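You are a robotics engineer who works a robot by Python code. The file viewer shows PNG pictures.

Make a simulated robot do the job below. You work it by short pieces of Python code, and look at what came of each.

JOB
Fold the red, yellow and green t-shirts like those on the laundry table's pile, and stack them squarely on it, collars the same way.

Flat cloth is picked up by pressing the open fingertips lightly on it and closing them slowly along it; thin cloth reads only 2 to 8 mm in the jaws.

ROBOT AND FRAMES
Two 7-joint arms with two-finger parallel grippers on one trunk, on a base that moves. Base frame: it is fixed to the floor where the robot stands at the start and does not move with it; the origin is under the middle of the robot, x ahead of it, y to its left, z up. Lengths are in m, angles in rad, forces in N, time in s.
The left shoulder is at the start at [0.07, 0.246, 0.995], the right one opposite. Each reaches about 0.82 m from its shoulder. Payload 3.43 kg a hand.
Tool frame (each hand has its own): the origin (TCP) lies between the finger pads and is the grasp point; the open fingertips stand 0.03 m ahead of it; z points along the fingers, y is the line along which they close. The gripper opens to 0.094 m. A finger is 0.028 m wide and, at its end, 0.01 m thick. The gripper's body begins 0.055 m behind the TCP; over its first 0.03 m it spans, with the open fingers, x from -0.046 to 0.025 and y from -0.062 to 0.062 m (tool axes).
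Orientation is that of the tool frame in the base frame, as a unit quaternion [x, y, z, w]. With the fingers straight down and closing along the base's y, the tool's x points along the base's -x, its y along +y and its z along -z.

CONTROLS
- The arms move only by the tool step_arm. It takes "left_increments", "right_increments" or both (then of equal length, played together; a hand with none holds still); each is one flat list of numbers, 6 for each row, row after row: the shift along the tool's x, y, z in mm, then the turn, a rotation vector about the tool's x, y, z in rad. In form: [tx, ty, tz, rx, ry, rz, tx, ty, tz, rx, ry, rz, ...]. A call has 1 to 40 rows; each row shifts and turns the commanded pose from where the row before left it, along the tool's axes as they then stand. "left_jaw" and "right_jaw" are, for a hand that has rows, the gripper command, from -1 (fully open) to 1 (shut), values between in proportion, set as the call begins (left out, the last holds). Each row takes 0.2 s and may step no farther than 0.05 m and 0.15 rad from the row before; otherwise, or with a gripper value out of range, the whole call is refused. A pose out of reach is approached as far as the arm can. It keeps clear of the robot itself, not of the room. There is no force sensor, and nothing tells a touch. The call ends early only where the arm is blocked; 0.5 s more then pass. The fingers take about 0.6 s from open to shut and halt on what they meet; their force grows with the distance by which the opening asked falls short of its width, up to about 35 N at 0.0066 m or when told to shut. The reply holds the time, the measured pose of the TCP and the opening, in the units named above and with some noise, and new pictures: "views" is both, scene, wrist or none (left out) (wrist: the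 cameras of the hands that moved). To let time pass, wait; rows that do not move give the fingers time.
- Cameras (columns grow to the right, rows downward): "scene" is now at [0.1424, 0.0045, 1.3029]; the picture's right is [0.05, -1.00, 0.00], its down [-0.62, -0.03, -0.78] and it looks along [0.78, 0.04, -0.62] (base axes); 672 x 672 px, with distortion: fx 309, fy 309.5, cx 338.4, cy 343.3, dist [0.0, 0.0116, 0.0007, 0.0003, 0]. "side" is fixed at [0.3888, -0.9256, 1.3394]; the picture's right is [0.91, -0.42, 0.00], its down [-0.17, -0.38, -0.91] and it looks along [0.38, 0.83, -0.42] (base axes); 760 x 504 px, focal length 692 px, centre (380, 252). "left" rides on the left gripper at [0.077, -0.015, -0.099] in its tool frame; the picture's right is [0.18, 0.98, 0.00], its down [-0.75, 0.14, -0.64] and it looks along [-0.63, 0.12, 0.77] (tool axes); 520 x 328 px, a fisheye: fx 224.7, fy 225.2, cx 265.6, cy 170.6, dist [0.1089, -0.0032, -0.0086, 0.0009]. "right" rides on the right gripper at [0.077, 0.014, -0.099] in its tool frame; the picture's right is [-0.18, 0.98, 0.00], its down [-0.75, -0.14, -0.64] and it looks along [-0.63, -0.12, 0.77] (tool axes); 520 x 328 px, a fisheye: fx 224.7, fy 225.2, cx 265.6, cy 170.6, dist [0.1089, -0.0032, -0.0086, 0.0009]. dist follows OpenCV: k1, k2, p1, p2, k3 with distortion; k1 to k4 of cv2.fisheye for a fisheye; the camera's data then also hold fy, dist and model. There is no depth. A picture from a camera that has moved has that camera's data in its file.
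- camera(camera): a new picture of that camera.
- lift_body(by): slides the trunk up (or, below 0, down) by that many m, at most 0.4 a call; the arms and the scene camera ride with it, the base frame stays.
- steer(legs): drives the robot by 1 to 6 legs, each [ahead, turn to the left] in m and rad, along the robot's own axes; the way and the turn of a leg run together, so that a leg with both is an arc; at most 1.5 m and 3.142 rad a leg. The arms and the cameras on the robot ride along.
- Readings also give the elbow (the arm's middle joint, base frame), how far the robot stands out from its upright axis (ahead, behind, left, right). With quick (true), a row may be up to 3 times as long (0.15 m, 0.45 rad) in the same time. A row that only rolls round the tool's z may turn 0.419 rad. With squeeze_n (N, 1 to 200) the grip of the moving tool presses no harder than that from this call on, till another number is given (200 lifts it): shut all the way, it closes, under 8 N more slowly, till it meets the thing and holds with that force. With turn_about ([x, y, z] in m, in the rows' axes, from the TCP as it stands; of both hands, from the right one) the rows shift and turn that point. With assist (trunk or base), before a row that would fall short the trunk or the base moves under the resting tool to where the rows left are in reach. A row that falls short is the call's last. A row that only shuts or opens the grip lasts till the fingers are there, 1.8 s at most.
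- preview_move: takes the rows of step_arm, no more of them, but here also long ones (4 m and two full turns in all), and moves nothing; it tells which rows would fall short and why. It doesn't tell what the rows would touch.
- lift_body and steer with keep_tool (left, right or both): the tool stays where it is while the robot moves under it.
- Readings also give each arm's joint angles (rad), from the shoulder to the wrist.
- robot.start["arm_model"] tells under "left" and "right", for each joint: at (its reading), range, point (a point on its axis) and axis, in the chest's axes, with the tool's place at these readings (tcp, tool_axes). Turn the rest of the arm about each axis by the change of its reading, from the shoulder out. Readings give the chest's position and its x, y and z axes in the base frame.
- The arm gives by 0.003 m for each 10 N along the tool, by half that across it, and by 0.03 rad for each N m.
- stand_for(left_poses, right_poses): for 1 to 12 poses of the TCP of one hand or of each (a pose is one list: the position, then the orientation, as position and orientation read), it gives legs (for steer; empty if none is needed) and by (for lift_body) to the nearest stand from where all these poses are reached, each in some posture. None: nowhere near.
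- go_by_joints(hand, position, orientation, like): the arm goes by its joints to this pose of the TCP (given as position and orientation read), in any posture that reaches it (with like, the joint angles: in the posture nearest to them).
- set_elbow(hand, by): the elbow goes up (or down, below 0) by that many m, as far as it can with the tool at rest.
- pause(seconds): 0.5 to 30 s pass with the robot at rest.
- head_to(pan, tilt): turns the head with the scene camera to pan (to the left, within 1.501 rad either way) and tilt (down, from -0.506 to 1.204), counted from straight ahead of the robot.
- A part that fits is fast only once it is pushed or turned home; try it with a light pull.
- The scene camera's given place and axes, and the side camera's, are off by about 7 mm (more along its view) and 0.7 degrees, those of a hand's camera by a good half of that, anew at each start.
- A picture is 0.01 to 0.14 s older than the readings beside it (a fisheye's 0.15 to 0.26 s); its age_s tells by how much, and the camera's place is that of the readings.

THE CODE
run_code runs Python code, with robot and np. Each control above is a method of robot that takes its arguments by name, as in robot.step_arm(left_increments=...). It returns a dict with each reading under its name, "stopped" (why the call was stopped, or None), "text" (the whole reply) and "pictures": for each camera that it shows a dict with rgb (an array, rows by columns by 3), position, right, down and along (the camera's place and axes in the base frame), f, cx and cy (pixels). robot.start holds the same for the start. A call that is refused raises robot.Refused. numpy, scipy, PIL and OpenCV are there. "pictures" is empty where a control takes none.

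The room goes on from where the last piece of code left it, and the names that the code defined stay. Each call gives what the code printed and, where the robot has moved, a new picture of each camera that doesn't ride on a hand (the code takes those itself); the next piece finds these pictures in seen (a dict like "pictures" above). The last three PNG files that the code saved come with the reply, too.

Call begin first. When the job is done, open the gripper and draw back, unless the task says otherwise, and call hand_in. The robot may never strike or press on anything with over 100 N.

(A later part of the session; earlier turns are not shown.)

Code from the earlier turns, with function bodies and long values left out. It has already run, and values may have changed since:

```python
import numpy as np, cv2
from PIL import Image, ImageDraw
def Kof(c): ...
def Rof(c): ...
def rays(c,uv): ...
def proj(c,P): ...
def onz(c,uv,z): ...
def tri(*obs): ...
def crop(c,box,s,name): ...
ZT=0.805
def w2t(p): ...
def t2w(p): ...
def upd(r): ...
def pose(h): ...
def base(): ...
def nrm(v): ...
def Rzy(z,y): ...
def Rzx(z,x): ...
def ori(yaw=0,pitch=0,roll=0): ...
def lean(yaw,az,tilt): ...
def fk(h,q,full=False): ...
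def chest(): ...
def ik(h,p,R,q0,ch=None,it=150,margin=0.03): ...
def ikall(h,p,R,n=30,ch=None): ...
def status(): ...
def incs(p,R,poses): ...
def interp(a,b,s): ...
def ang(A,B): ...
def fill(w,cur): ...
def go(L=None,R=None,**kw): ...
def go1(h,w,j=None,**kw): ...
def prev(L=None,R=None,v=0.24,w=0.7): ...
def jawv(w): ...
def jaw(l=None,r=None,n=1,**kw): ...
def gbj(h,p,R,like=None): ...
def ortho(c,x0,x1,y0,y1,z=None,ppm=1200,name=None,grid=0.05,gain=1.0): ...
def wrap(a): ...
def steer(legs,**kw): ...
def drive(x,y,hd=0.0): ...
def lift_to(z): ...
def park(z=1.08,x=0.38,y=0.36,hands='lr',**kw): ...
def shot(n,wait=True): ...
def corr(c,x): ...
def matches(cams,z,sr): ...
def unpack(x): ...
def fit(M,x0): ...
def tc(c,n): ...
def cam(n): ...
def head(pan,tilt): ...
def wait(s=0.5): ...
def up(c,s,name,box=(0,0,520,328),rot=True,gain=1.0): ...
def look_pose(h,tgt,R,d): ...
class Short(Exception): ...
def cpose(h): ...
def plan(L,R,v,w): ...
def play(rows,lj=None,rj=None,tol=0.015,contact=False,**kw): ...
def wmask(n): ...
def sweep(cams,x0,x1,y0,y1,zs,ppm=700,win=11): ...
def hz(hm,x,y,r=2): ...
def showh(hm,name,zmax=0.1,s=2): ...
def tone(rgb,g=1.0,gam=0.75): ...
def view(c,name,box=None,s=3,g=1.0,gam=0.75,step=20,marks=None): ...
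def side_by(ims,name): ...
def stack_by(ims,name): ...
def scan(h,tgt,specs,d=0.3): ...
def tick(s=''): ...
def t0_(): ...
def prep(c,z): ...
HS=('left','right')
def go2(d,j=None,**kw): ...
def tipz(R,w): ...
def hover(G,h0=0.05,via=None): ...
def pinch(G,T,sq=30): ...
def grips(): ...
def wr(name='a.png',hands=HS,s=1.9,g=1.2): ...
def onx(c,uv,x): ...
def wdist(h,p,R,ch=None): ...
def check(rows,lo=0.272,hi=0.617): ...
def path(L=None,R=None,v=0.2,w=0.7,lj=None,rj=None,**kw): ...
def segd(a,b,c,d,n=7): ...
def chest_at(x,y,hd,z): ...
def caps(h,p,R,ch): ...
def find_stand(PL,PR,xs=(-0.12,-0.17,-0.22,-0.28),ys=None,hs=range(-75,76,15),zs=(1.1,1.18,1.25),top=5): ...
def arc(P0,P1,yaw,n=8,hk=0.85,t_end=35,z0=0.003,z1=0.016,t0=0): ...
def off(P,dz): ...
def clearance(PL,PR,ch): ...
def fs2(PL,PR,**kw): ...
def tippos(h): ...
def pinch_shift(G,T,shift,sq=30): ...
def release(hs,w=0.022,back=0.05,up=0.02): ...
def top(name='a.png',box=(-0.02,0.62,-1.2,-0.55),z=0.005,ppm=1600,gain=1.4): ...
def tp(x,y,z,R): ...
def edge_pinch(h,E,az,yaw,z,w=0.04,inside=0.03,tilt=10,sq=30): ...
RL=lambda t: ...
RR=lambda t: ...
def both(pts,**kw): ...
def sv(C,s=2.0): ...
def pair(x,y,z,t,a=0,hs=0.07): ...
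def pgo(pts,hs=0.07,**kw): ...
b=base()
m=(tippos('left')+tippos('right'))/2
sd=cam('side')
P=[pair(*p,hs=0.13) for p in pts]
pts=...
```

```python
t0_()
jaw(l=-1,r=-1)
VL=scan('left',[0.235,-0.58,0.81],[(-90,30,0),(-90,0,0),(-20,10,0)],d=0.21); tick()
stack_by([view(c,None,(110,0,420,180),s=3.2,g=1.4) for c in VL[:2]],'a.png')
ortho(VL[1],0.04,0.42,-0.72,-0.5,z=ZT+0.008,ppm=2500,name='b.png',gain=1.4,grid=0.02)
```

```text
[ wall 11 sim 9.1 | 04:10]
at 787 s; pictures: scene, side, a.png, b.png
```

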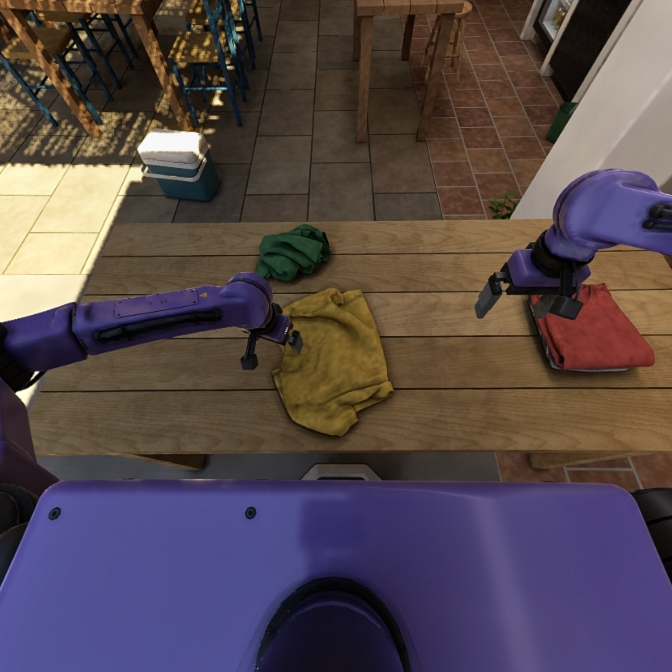

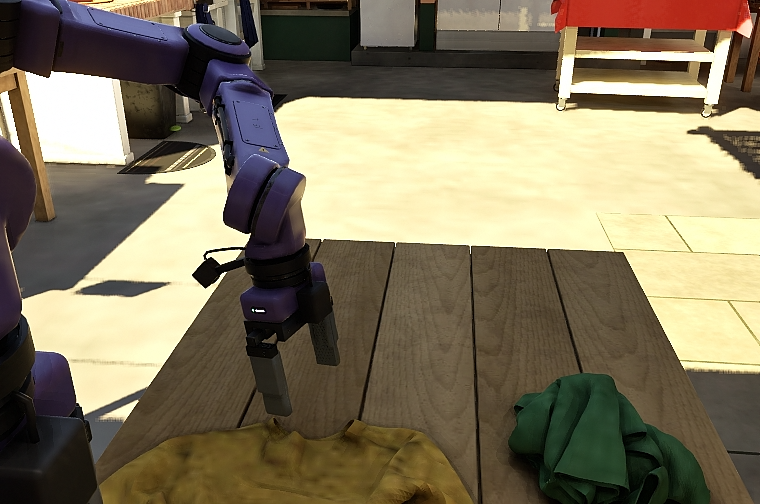

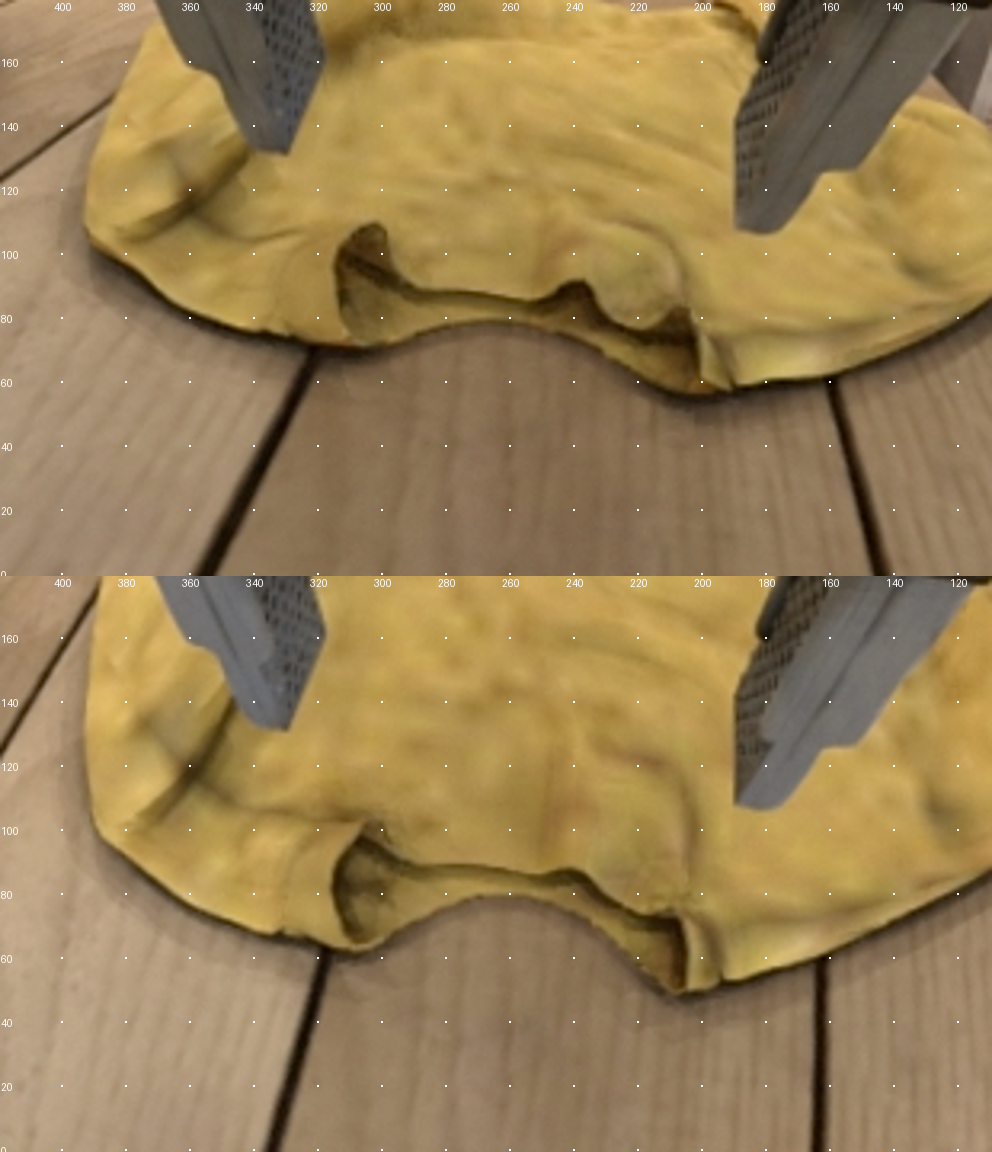

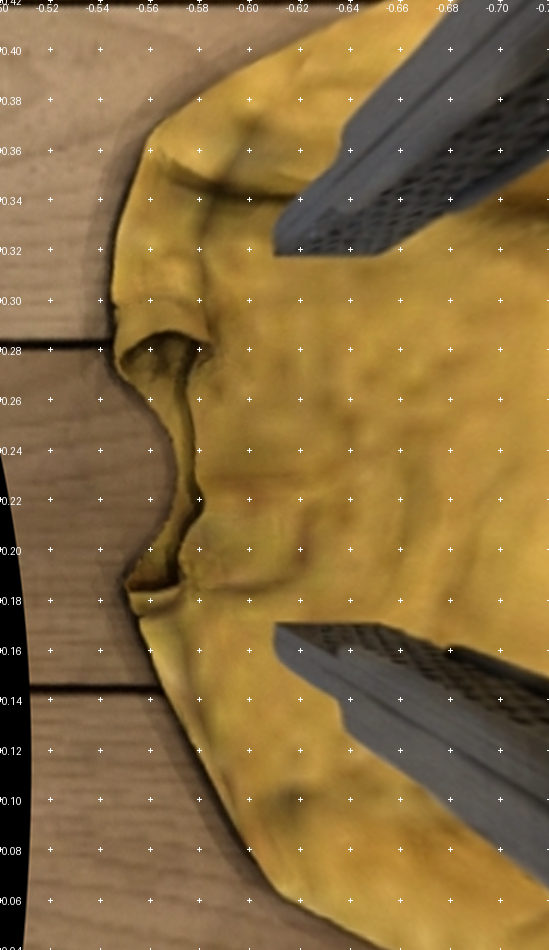

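```python
t0_()
nL=np.array([0.43,-0.9]); nR=np.array([-0.45,-0.89])
eL=np.array([0.093,-0.592])+nL*0.004; eR=np.array([0.372,-0.568])+nR*0.004
G={'left':(*eL,ori(25),0.04,-0.0003),'right':(*eR,ori(153),0.04,-0.0003)}
PL=[tp(*eL,0,ori(25)),pair(0.23,-0.66,0.25,10,85,0.14)[0],pair(0.25,-0.68,0.49,20,70,0.14)[0]]
PR=[tp(*eR,0,ori(153)),pair(0.23,-0.66,0.25,10,85,0.14)[1],pair(0.25,-0.68,0.49,20,70,0.14)[1]]
o=fs2(PL,PR,xs=(-0.18,-0.22,-0.26),ys=np.arange(-1.1,-0.6,0.04),hs=range(20,71,10),zs=(1.2,1.25),top=4)
```

```text
[0.079, 0.088, 0.031, -0.18, -0.9, 50.0, 1.2]
   [0.07, 0.088, 0.028, -0.18, -0.9, 50.0, 1.25]
   [0.058, 0.058, 0.024, -0.18, -0.86, 50.0, 1.25]
   [0.056, 0.056, 0.034, -0.18, -0.86, 40.0, 1.2]
at 787 s; pictures: none, as the robot has not moved
```

```python
t0_()
park(z=1.08,x=0.42,y=0.3,w=0.74)
drive(-0.19,-0.9,np.radians(50)); lift_to(1.23)
go(L=([0.05,-0.55,1.0],ori(25)),R=([0.34,-0.68,1.0],ori(110)),w=0.74)
T=hover(G,h0=0.045); C0={h:cam(h) for h in HS}; status()
pinch_shift(G,T,{'left':nL*0.008,'right':nR*0.008}); wait(0.5); grips()
go2({h:pose(h)[0]+[0,-0.005,0.06] for h in HS},v=0.15); C1={h:cam(h) for h in HS}; grips(); tick()
stack_by([Image.fromarray(np.hstack([np.array(view(C[h],None,(130,10,400,190),s=2.2,g=1.4)) for h in HS])) for C in(C0,C1)],'a.png')
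```

```text
base [-0.1862 -0.8991  0.874 ]
L [ 0.0942 -0.5937  0.865 ] z [ 0.01  0.   -1.  ] y [-0.42  0.91  0.  ] grip 0.04 q [ 1.27  0.28  1.42  1.66 -1.41 -1.63  1.48] elb [-0.2  -0.45  1.13]
R [ 0.3708 -0.5723  0.8636] z [ 0. -0. -1.] y [-0.45 -0.89  0.  ] grip 0.0405 q [ 1.56  0.46  1.02  1.08 -0.95 -1.27 -0.88] elb [ 0.3  -0.86  1.2 ]
base [-0.1862 -0.8991  0.874 ] chest z 1.2222 t 803.2
down {'left': array([-0.001 , -0.0018,  0.0024]), 'right': array([0.    , 0.0008, 0.0043])}
grip {'left': 0.0028, 'right': 0.0024}
grip {'left': 0.0028, 'right': 0.0024}
grip {'left': 0.0028, 'right': 0.0024}
[ wall 45 sim 20.3 | 04:12]
at 808 s; pictures: scene, side, a.png
```

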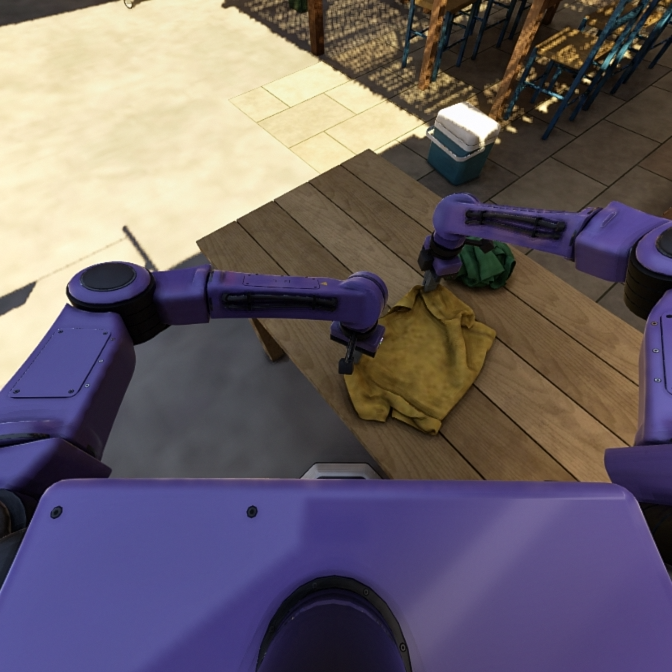

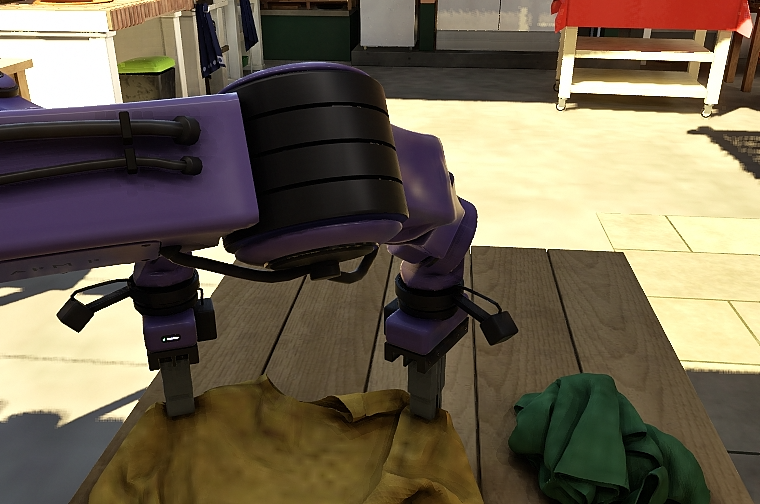

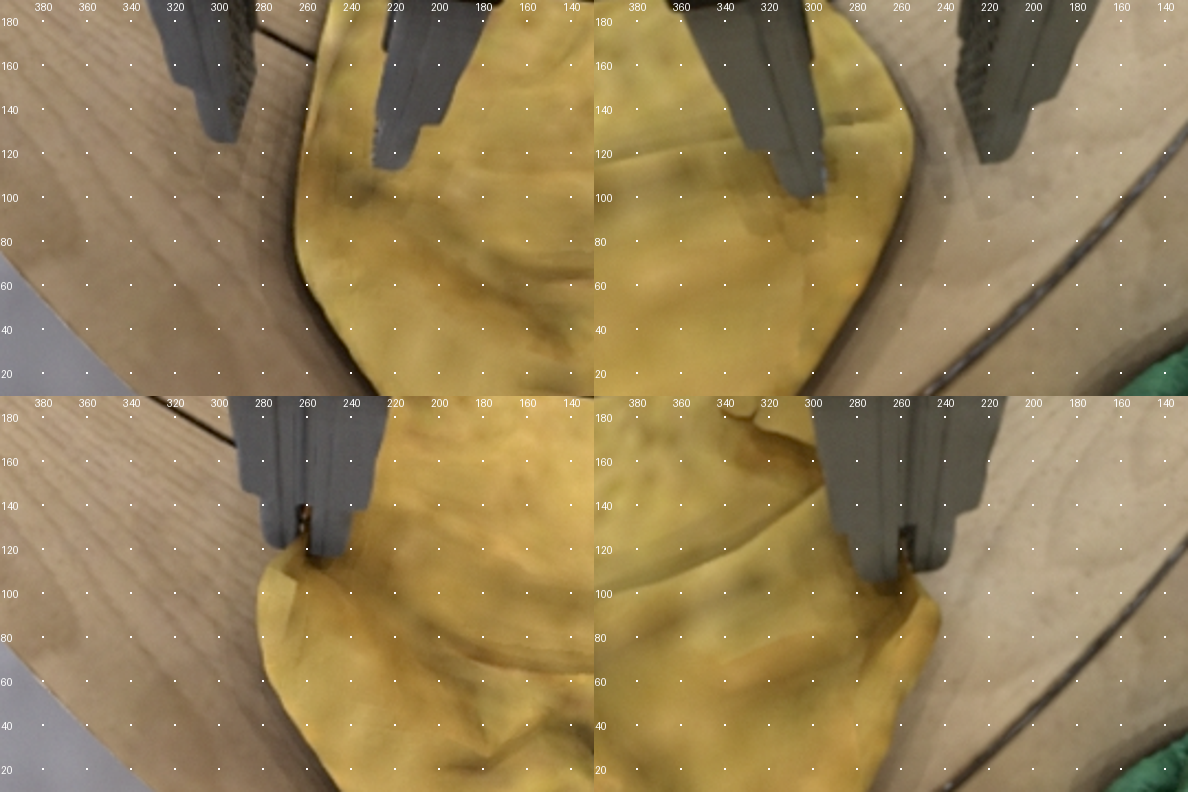

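```python
t0_()
pgo([(0.22,-0.65,0.25,10,80),(0.19,-0.58,0.52,25,55)],hs=0.141,v=0.22); 
b=base(); steer([[0,-b[2]],[-0.085,0]]); print(base()); lift_to(1.26)
YC=-0.895
pgo([(0.50,YC,0.52,55,0)],hs=0.145,v=0.2); wait(0.5); grips(); tick()
cs=cam('scene'); view(cs,'a.png',(190,0,490,270),s=3.4,g=1.5); status()
```

```text
[-0.2723 -0.8996 -0.007 ]
grip {'left': 0.0031, 'right': 0.0025}
[ wall 85 sim 12.9 | 04:13]
L [ 0.4729 -0.7488  1.3373] z [ 0.82  0.   -0.57] y [ 0.57 -0.    0.82] grip 0.0031 q [ 1.64  0.38  2.06  1.13 -1.89 -1.55 -0.46] elb [ 0.08 -0.57  1.29]
R [ 0.4742 -1.0381  1.3376] z [ 0.82  0.   -0.57] y [-0.57 -0.   -0.82] grip 0.0025 q [ 2.17  0.34  1.12  1.1  -1.36 -1.06 -0.42] elb [ 0.04 -1.22  1.41]
base [-0.2724 -0.8996 -0.007 ] chest z 1.2606 t 820.5
at 821 s; pictures: scene, side, a.png
```

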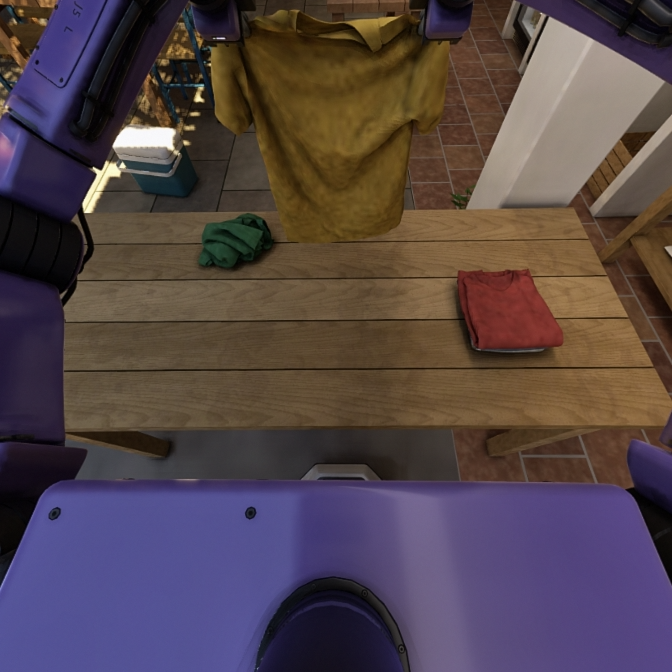

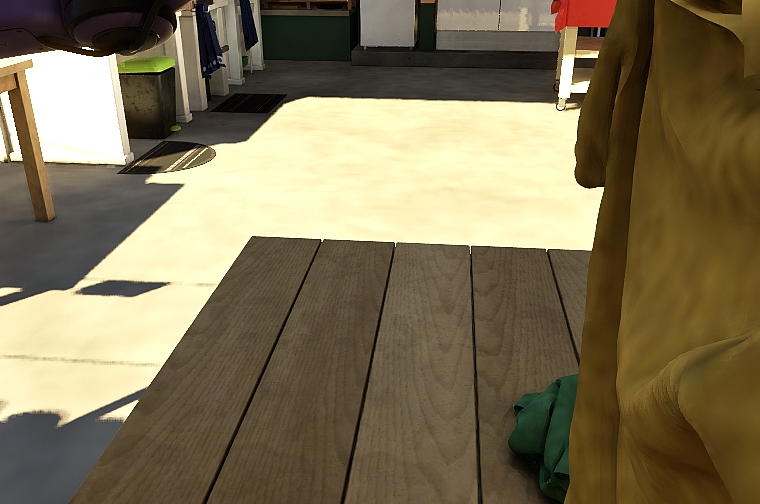

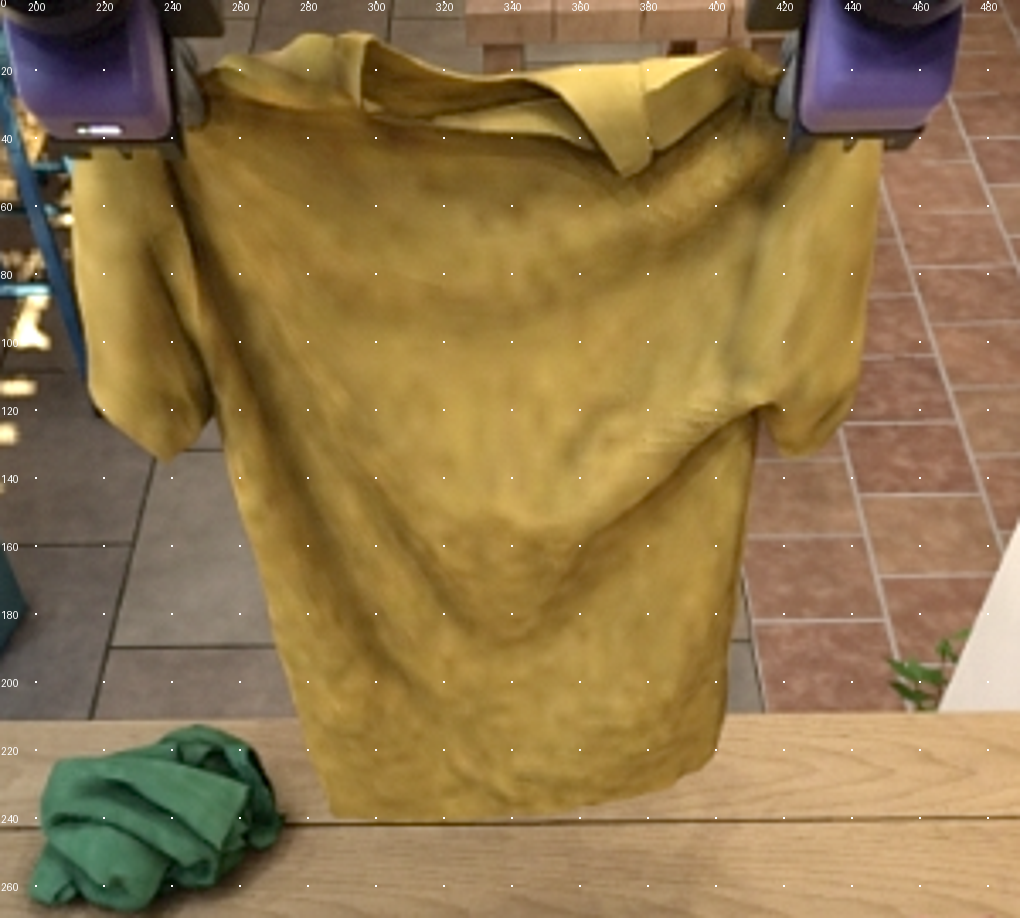

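```python
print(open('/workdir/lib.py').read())
print(status())
```

```text
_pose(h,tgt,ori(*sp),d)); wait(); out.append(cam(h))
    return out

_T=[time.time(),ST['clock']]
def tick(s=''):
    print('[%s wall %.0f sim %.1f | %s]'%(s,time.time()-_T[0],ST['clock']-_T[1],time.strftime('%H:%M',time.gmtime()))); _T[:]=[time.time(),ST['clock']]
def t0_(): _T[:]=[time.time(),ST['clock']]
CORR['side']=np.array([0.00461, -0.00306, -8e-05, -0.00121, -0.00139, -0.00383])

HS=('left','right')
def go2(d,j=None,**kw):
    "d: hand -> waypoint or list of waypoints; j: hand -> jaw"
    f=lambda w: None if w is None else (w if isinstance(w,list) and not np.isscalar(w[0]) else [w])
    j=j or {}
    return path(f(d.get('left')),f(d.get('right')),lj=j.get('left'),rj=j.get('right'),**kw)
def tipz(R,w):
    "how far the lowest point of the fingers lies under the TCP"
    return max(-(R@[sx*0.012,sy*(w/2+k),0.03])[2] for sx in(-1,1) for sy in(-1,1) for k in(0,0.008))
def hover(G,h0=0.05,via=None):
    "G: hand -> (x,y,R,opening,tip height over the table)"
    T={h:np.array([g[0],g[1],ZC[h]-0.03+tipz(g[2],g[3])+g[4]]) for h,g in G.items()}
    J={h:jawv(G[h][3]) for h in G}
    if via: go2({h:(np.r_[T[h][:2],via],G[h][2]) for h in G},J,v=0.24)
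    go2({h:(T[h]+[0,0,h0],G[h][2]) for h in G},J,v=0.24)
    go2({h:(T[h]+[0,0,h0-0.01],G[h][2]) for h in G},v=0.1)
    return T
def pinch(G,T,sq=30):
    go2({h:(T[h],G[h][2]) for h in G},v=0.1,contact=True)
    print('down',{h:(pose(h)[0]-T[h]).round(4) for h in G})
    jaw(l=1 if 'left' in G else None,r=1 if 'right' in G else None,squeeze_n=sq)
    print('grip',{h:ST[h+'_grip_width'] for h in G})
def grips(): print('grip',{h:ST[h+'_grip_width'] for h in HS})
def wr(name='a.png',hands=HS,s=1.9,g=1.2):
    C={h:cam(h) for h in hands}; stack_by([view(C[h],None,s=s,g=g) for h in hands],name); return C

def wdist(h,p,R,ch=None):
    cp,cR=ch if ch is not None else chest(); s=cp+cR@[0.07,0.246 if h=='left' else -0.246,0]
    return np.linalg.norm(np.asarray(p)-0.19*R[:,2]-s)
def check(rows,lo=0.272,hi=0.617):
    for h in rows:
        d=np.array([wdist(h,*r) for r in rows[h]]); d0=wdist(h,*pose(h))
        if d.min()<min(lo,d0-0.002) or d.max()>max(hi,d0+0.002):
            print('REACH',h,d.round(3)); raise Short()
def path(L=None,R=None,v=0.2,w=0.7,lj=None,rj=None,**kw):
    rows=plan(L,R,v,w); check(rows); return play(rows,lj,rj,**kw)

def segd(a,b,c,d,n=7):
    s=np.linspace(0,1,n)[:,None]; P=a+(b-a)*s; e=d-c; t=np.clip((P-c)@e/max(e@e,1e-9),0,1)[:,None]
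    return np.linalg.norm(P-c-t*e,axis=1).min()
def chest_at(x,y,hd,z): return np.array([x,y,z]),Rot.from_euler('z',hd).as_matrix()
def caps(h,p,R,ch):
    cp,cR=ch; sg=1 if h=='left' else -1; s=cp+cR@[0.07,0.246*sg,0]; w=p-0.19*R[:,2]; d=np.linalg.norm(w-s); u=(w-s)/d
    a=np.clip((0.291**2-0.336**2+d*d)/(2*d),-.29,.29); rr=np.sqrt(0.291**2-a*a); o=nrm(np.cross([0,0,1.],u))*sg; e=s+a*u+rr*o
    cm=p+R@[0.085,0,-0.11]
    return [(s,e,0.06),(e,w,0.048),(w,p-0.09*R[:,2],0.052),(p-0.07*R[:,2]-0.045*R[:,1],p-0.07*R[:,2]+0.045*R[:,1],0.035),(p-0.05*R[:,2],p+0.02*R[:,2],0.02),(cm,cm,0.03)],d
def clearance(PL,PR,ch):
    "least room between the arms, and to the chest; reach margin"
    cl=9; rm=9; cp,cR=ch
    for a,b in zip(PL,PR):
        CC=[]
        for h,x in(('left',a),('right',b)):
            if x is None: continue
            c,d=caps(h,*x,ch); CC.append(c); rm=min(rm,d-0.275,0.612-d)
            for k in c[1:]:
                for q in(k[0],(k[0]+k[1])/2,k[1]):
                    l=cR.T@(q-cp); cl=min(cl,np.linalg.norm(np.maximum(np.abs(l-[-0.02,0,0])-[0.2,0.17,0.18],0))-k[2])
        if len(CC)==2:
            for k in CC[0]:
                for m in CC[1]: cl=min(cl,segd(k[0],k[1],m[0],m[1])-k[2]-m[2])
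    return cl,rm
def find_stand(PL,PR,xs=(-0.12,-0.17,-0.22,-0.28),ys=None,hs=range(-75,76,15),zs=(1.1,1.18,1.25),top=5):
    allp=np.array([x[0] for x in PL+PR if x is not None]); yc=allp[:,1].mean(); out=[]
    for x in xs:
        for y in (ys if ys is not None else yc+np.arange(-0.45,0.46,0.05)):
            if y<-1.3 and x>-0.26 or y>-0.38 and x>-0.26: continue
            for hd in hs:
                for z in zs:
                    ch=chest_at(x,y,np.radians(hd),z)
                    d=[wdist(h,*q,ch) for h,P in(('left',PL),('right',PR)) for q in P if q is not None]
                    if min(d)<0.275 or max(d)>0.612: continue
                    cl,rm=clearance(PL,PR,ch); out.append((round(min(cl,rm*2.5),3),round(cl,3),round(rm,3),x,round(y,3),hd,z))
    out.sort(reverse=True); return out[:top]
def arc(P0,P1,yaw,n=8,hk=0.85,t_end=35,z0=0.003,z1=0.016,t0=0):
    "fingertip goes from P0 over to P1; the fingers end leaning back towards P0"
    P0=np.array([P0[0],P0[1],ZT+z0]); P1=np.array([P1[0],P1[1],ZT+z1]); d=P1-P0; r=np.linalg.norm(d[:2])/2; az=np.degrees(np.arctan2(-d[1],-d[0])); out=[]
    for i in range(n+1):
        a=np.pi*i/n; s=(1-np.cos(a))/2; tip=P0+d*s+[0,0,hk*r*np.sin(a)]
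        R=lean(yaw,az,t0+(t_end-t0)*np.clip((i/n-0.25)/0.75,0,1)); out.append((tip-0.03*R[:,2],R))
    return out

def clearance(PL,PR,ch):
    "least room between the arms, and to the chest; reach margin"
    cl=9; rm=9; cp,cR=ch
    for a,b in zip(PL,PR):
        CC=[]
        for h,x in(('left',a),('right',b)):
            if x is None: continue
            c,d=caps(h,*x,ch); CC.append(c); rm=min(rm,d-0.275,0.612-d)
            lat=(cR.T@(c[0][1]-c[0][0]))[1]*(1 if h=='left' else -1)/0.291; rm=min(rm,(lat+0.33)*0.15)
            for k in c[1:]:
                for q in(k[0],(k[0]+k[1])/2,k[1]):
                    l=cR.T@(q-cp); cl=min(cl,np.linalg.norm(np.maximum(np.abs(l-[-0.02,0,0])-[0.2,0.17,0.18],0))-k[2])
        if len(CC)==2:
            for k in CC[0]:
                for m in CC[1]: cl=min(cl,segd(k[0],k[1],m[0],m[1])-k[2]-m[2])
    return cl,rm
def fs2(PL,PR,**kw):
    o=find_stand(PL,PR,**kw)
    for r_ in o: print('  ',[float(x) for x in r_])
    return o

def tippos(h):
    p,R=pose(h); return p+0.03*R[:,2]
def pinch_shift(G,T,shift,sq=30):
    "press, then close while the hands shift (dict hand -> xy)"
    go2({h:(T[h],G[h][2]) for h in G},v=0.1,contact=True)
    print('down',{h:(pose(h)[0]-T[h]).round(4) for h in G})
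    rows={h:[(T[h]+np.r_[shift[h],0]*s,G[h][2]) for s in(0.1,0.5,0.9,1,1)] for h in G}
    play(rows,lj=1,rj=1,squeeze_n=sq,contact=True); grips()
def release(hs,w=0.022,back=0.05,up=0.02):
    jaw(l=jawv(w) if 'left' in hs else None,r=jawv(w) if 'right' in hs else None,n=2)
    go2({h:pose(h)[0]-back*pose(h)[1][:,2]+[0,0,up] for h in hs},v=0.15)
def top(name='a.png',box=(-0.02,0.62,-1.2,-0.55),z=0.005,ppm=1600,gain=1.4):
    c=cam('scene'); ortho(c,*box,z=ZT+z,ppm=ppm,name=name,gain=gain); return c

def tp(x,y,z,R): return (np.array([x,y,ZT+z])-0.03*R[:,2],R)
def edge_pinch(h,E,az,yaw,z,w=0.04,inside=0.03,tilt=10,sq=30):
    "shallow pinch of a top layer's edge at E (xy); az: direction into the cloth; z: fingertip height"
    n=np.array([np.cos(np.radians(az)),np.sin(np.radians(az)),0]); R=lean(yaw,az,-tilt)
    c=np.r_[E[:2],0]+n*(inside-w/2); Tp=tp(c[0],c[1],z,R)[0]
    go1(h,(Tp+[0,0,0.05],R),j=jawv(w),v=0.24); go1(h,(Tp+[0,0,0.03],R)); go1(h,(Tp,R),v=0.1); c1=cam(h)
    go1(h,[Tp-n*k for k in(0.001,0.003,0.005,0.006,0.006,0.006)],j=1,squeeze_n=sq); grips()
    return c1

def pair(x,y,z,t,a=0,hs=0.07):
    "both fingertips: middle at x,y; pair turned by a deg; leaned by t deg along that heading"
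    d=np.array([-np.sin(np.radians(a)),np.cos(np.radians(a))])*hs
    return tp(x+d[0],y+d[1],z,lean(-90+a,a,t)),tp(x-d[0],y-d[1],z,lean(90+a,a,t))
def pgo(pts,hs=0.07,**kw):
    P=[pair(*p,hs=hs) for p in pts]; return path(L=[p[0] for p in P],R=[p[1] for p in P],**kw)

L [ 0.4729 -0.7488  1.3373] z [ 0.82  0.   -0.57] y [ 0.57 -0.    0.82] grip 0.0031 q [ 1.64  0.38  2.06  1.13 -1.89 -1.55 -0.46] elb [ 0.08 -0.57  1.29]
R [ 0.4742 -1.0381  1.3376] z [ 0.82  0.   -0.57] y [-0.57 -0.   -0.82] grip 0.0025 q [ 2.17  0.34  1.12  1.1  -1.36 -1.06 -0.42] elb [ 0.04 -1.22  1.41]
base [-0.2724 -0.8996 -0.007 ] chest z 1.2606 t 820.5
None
at 821 s; pictures: none, as the robot has not moved
```

```python
s=open('/workdir/lib.py').read()
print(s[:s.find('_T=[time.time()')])
c1=cam('scene'); c2=cam('side')
view(c1,'a.png',s=1.4); view(c2,'b.png',s=1.4)
```

```text
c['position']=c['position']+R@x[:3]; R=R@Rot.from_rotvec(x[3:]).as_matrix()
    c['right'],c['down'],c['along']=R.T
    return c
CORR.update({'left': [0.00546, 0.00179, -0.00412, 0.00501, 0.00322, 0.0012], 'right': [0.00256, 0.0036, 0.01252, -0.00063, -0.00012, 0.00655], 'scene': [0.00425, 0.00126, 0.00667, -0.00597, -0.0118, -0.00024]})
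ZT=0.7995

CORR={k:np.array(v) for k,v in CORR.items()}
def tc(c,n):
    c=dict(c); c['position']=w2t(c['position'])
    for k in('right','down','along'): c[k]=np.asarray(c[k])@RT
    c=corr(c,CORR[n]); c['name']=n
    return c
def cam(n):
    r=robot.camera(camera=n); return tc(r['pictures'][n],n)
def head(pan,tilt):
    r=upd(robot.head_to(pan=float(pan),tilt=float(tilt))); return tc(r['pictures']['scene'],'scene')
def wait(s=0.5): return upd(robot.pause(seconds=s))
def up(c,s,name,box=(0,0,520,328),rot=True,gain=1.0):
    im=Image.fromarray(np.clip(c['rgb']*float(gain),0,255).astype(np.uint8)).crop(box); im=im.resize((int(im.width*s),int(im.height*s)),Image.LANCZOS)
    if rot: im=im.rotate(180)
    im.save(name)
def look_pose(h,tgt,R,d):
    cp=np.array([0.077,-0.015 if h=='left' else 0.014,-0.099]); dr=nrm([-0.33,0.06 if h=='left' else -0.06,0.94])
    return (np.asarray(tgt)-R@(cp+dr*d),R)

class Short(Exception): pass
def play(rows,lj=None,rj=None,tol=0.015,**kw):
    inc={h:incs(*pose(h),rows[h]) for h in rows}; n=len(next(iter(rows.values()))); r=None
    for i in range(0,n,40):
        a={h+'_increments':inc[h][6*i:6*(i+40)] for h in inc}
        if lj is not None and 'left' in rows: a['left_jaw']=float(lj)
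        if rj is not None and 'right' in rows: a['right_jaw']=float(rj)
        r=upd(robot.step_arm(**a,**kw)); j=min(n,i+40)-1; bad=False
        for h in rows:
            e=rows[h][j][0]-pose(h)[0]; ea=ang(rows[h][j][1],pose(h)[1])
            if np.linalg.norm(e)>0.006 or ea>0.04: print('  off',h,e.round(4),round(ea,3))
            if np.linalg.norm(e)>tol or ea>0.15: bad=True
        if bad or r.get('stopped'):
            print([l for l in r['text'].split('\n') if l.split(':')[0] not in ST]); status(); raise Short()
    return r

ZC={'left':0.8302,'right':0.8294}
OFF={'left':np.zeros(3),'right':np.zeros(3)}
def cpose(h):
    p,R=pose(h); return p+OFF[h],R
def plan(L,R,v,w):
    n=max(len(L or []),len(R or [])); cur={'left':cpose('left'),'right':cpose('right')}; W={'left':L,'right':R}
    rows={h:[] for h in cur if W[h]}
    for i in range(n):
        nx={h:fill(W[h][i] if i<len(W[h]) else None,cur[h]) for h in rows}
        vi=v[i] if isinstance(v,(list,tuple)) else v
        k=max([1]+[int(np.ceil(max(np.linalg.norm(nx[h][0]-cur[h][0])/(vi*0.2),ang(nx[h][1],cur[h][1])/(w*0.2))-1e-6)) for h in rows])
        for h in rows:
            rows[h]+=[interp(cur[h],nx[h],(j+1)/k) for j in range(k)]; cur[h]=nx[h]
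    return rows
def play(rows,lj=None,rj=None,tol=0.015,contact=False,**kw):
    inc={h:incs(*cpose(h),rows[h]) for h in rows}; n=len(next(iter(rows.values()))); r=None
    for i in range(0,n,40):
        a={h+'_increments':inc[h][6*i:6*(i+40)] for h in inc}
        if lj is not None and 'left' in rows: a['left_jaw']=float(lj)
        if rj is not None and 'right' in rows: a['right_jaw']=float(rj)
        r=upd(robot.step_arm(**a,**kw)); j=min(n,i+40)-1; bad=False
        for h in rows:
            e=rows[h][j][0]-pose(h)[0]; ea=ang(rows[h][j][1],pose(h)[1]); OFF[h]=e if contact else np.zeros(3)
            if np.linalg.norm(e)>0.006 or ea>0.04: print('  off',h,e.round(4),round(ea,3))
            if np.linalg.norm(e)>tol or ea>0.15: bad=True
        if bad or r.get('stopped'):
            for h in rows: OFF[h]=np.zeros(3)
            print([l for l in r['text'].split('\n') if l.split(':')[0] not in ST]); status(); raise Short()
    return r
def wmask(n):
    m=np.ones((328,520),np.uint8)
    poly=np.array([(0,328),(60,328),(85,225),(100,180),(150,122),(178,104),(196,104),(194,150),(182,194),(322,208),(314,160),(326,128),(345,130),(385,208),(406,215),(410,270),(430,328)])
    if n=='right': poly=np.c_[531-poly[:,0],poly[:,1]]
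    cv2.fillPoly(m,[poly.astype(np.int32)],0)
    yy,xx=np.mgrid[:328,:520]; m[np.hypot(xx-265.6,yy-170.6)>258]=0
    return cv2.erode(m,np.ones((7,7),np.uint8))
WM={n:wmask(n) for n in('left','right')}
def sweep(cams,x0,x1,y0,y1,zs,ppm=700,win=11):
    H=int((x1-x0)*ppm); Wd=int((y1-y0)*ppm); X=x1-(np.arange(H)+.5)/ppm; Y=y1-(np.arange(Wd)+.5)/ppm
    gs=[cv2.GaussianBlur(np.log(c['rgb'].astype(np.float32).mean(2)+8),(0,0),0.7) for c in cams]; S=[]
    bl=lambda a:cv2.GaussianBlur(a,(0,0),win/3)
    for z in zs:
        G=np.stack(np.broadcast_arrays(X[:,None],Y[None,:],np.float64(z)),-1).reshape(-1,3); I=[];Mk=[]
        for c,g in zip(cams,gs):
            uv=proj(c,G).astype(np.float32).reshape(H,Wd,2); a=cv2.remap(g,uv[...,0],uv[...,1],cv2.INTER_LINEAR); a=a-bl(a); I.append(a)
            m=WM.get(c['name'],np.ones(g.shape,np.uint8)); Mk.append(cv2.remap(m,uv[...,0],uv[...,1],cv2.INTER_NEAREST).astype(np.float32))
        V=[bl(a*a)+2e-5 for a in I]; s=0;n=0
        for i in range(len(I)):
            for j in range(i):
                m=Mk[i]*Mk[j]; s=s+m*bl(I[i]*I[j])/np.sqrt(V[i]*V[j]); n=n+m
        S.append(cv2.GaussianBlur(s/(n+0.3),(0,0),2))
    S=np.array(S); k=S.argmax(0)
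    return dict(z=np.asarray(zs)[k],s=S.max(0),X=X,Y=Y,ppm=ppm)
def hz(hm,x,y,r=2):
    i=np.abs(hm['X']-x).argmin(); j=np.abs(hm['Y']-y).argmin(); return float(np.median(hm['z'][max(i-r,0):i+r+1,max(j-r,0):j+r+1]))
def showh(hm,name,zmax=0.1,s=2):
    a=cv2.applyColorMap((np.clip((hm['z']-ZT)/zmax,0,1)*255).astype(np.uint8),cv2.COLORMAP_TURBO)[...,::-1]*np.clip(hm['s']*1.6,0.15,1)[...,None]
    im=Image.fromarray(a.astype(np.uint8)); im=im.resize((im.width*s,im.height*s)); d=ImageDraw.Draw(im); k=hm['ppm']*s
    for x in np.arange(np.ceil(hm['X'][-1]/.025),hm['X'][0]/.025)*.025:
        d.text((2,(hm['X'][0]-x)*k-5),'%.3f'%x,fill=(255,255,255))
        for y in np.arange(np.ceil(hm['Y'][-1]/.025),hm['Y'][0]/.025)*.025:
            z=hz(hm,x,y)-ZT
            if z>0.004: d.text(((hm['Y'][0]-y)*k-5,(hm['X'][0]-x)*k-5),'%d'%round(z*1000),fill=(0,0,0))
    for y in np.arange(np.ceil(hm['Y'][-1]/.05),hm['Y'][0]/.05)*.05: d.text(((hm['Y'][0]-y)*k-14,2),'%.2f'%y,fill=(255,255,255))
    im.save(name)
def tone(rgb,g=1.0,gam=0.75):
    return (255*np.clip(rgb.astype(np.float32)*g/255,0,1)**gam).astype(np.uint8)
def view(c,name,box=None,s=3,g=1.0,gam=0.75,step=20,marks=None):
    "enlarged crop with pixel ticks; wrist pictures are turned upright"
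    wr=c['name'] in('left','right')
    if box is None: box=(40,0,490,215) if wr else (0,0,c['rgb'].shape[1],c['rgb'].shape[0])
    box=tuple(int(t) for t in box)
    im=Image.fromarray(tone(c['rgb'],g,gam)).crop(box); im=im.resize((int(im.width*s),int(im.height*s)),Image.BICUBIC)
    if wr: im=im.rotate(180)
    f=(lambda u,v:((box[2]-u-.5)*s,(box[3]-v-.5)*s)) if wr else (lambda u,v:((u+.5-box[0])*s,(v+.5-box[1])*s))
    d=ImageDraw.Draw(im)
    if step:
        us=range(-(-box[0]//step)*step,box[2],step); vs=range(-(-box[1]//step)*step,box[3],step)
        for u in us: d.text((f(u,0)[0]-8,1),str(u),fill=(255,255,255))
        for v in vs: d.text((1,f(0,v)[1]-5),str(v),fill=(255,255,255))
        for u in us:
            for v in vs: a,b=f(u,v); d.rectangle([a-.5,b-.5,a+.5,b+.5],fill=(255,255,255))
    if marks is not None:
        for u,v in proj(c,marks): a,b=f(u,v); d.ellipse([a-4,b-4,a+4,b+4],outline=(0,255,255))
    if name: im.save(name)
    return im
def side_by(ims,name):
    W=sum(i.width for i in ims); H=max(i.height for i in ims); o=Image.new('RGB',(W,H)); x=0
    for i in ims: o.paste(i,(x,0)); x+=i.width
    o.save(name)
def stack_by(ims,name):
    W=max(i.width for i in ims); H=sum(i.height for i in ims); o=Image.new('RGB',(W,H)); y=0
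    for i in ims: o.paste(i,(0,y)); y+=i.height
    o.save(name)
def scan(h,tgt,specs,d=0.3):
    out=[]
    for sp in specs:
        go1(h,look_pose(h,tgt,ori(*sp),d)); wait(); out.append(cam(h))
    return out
at 823 s; pictures: a.png, b.png
```

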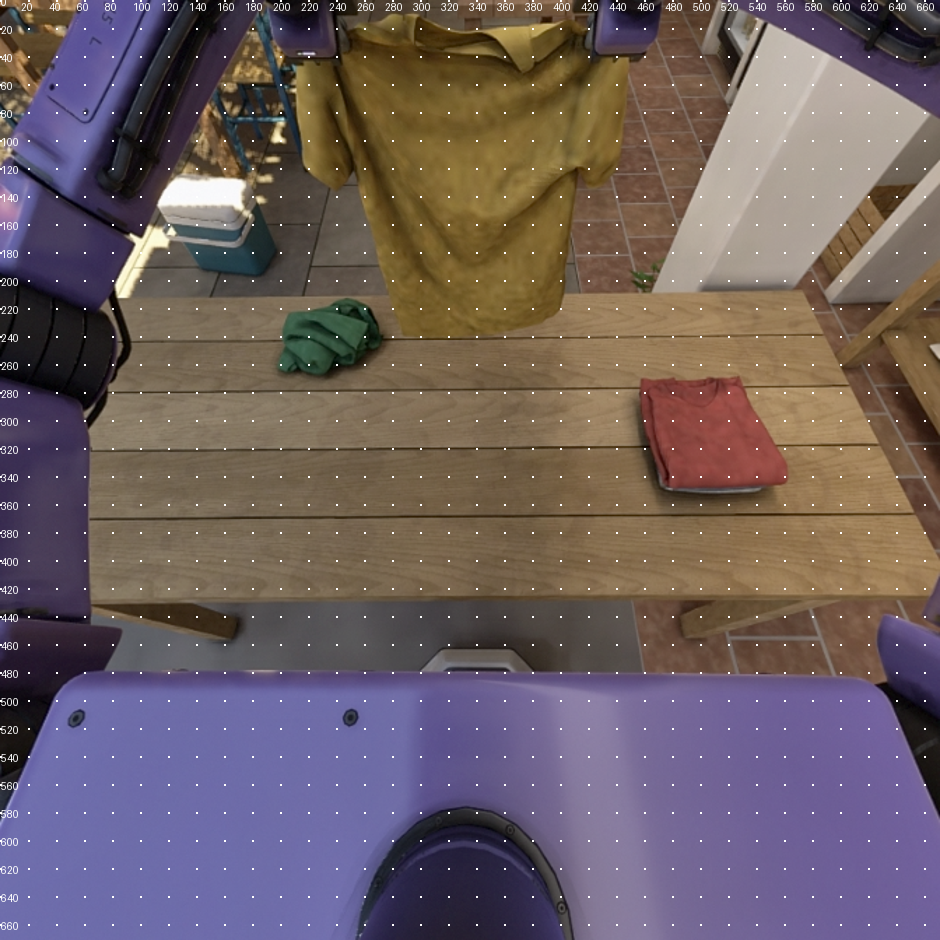

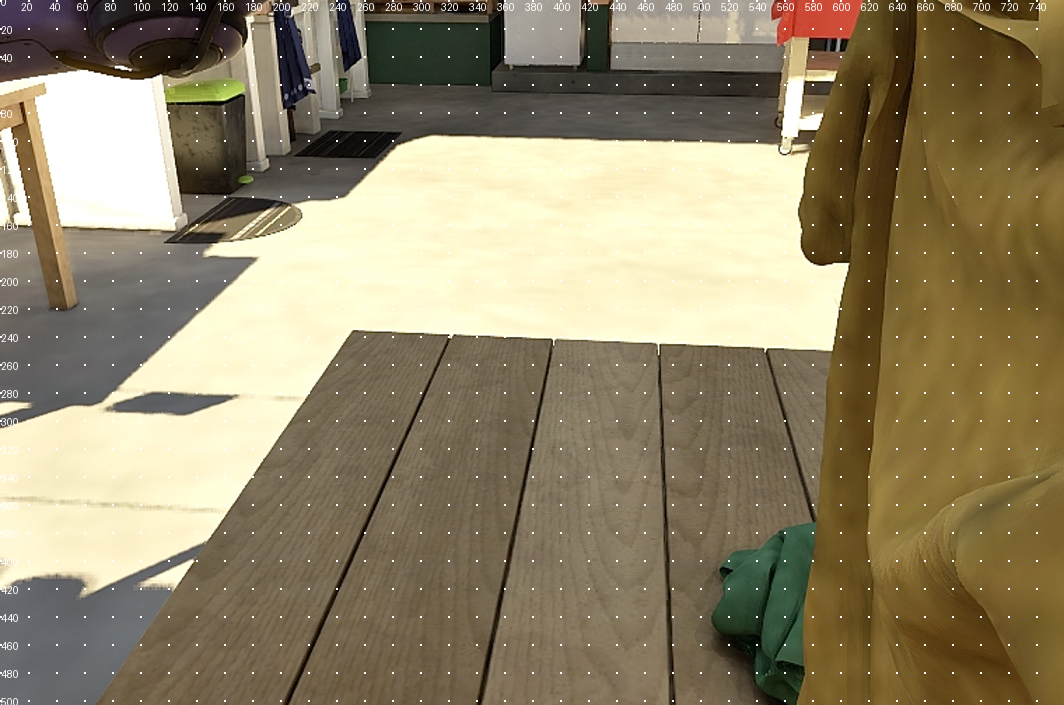

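```python
t0_()
YC=-0.895
pgo([(0.56,YC,0.50,60,0),(0.535,YC,0.435,58,0),(0.27,YC,0.15,42,0)],hs=0.145,v=0.22)
grips(); tick()
c1=cam('scene'); view(c1,'a.png',box=(150,130,530,480),s=2.6)
```

```text
grip {'left': 0.0031, 'right': 0.0024}
[ wall 32 sim 7.2 | 04:15]
at 828 s; pictures: scene, side, a.png
```

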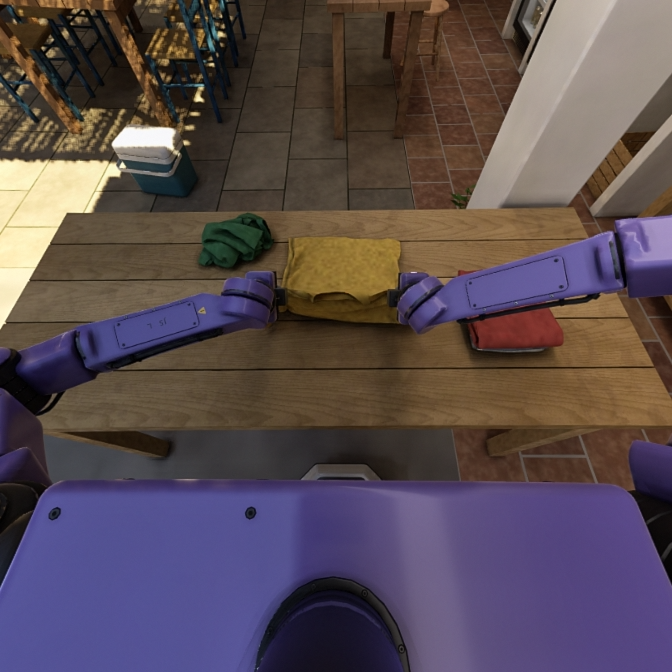

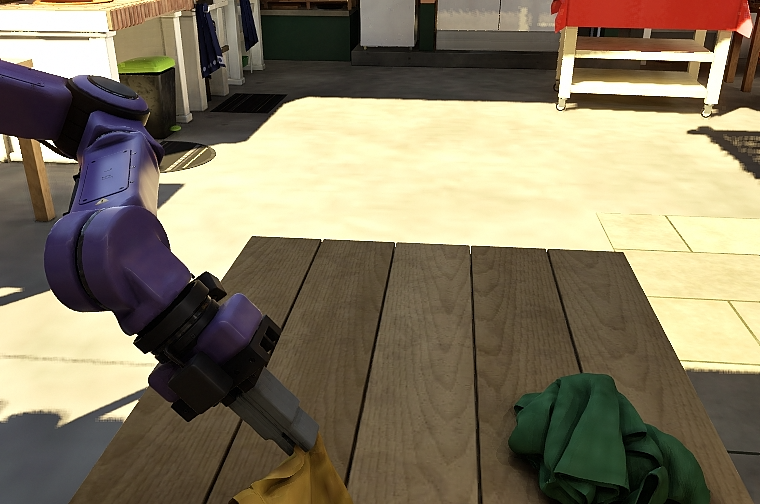

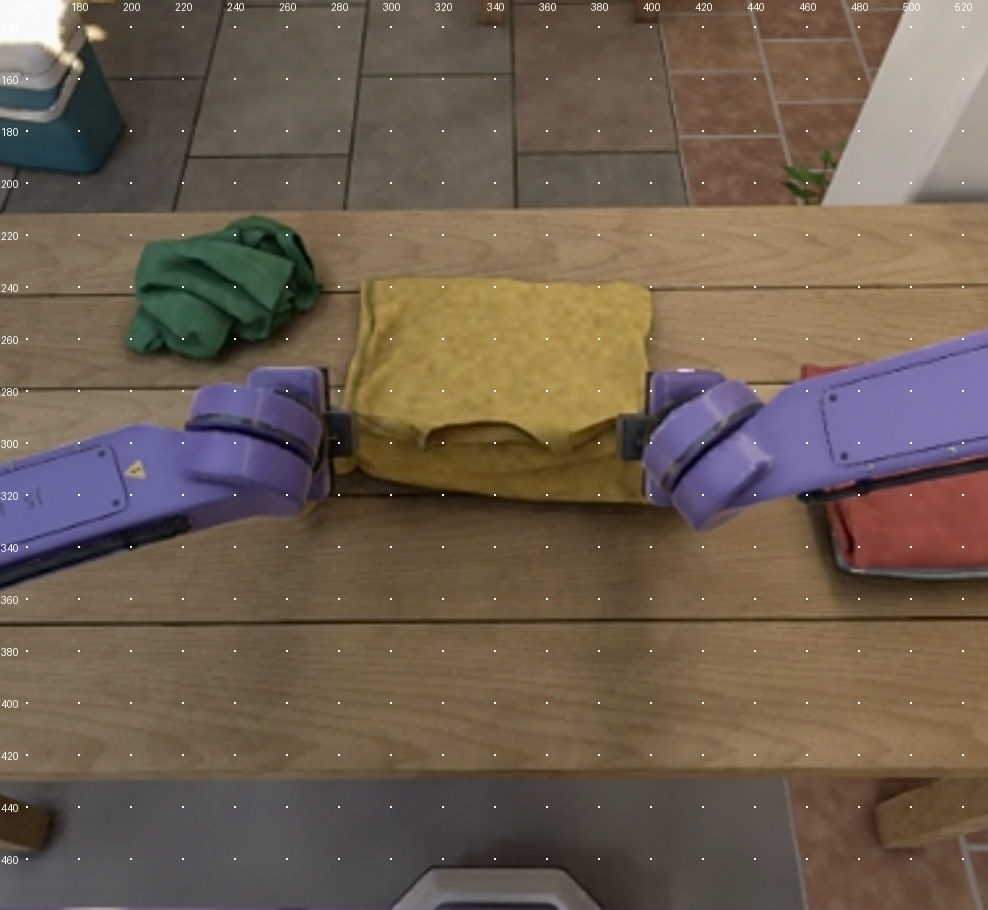

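```python
t0_()
pgo([(0.17,YC,0.085,38,0),(0.075,YC,0.03,35,0)],hs=0.147,v=0.2)
grips(); tick()
c1=cam('scene'); view(c1,'a.png',box=(150,190,530,480),s=2.6)
C=wr('b.png')
```

```text
grip {'left': 0.0031, 'right': 0.0024}
[ wall 21 sim 2.6 | 04:16]
at 831 s; pictures: scene, side, a.png, b.png
```

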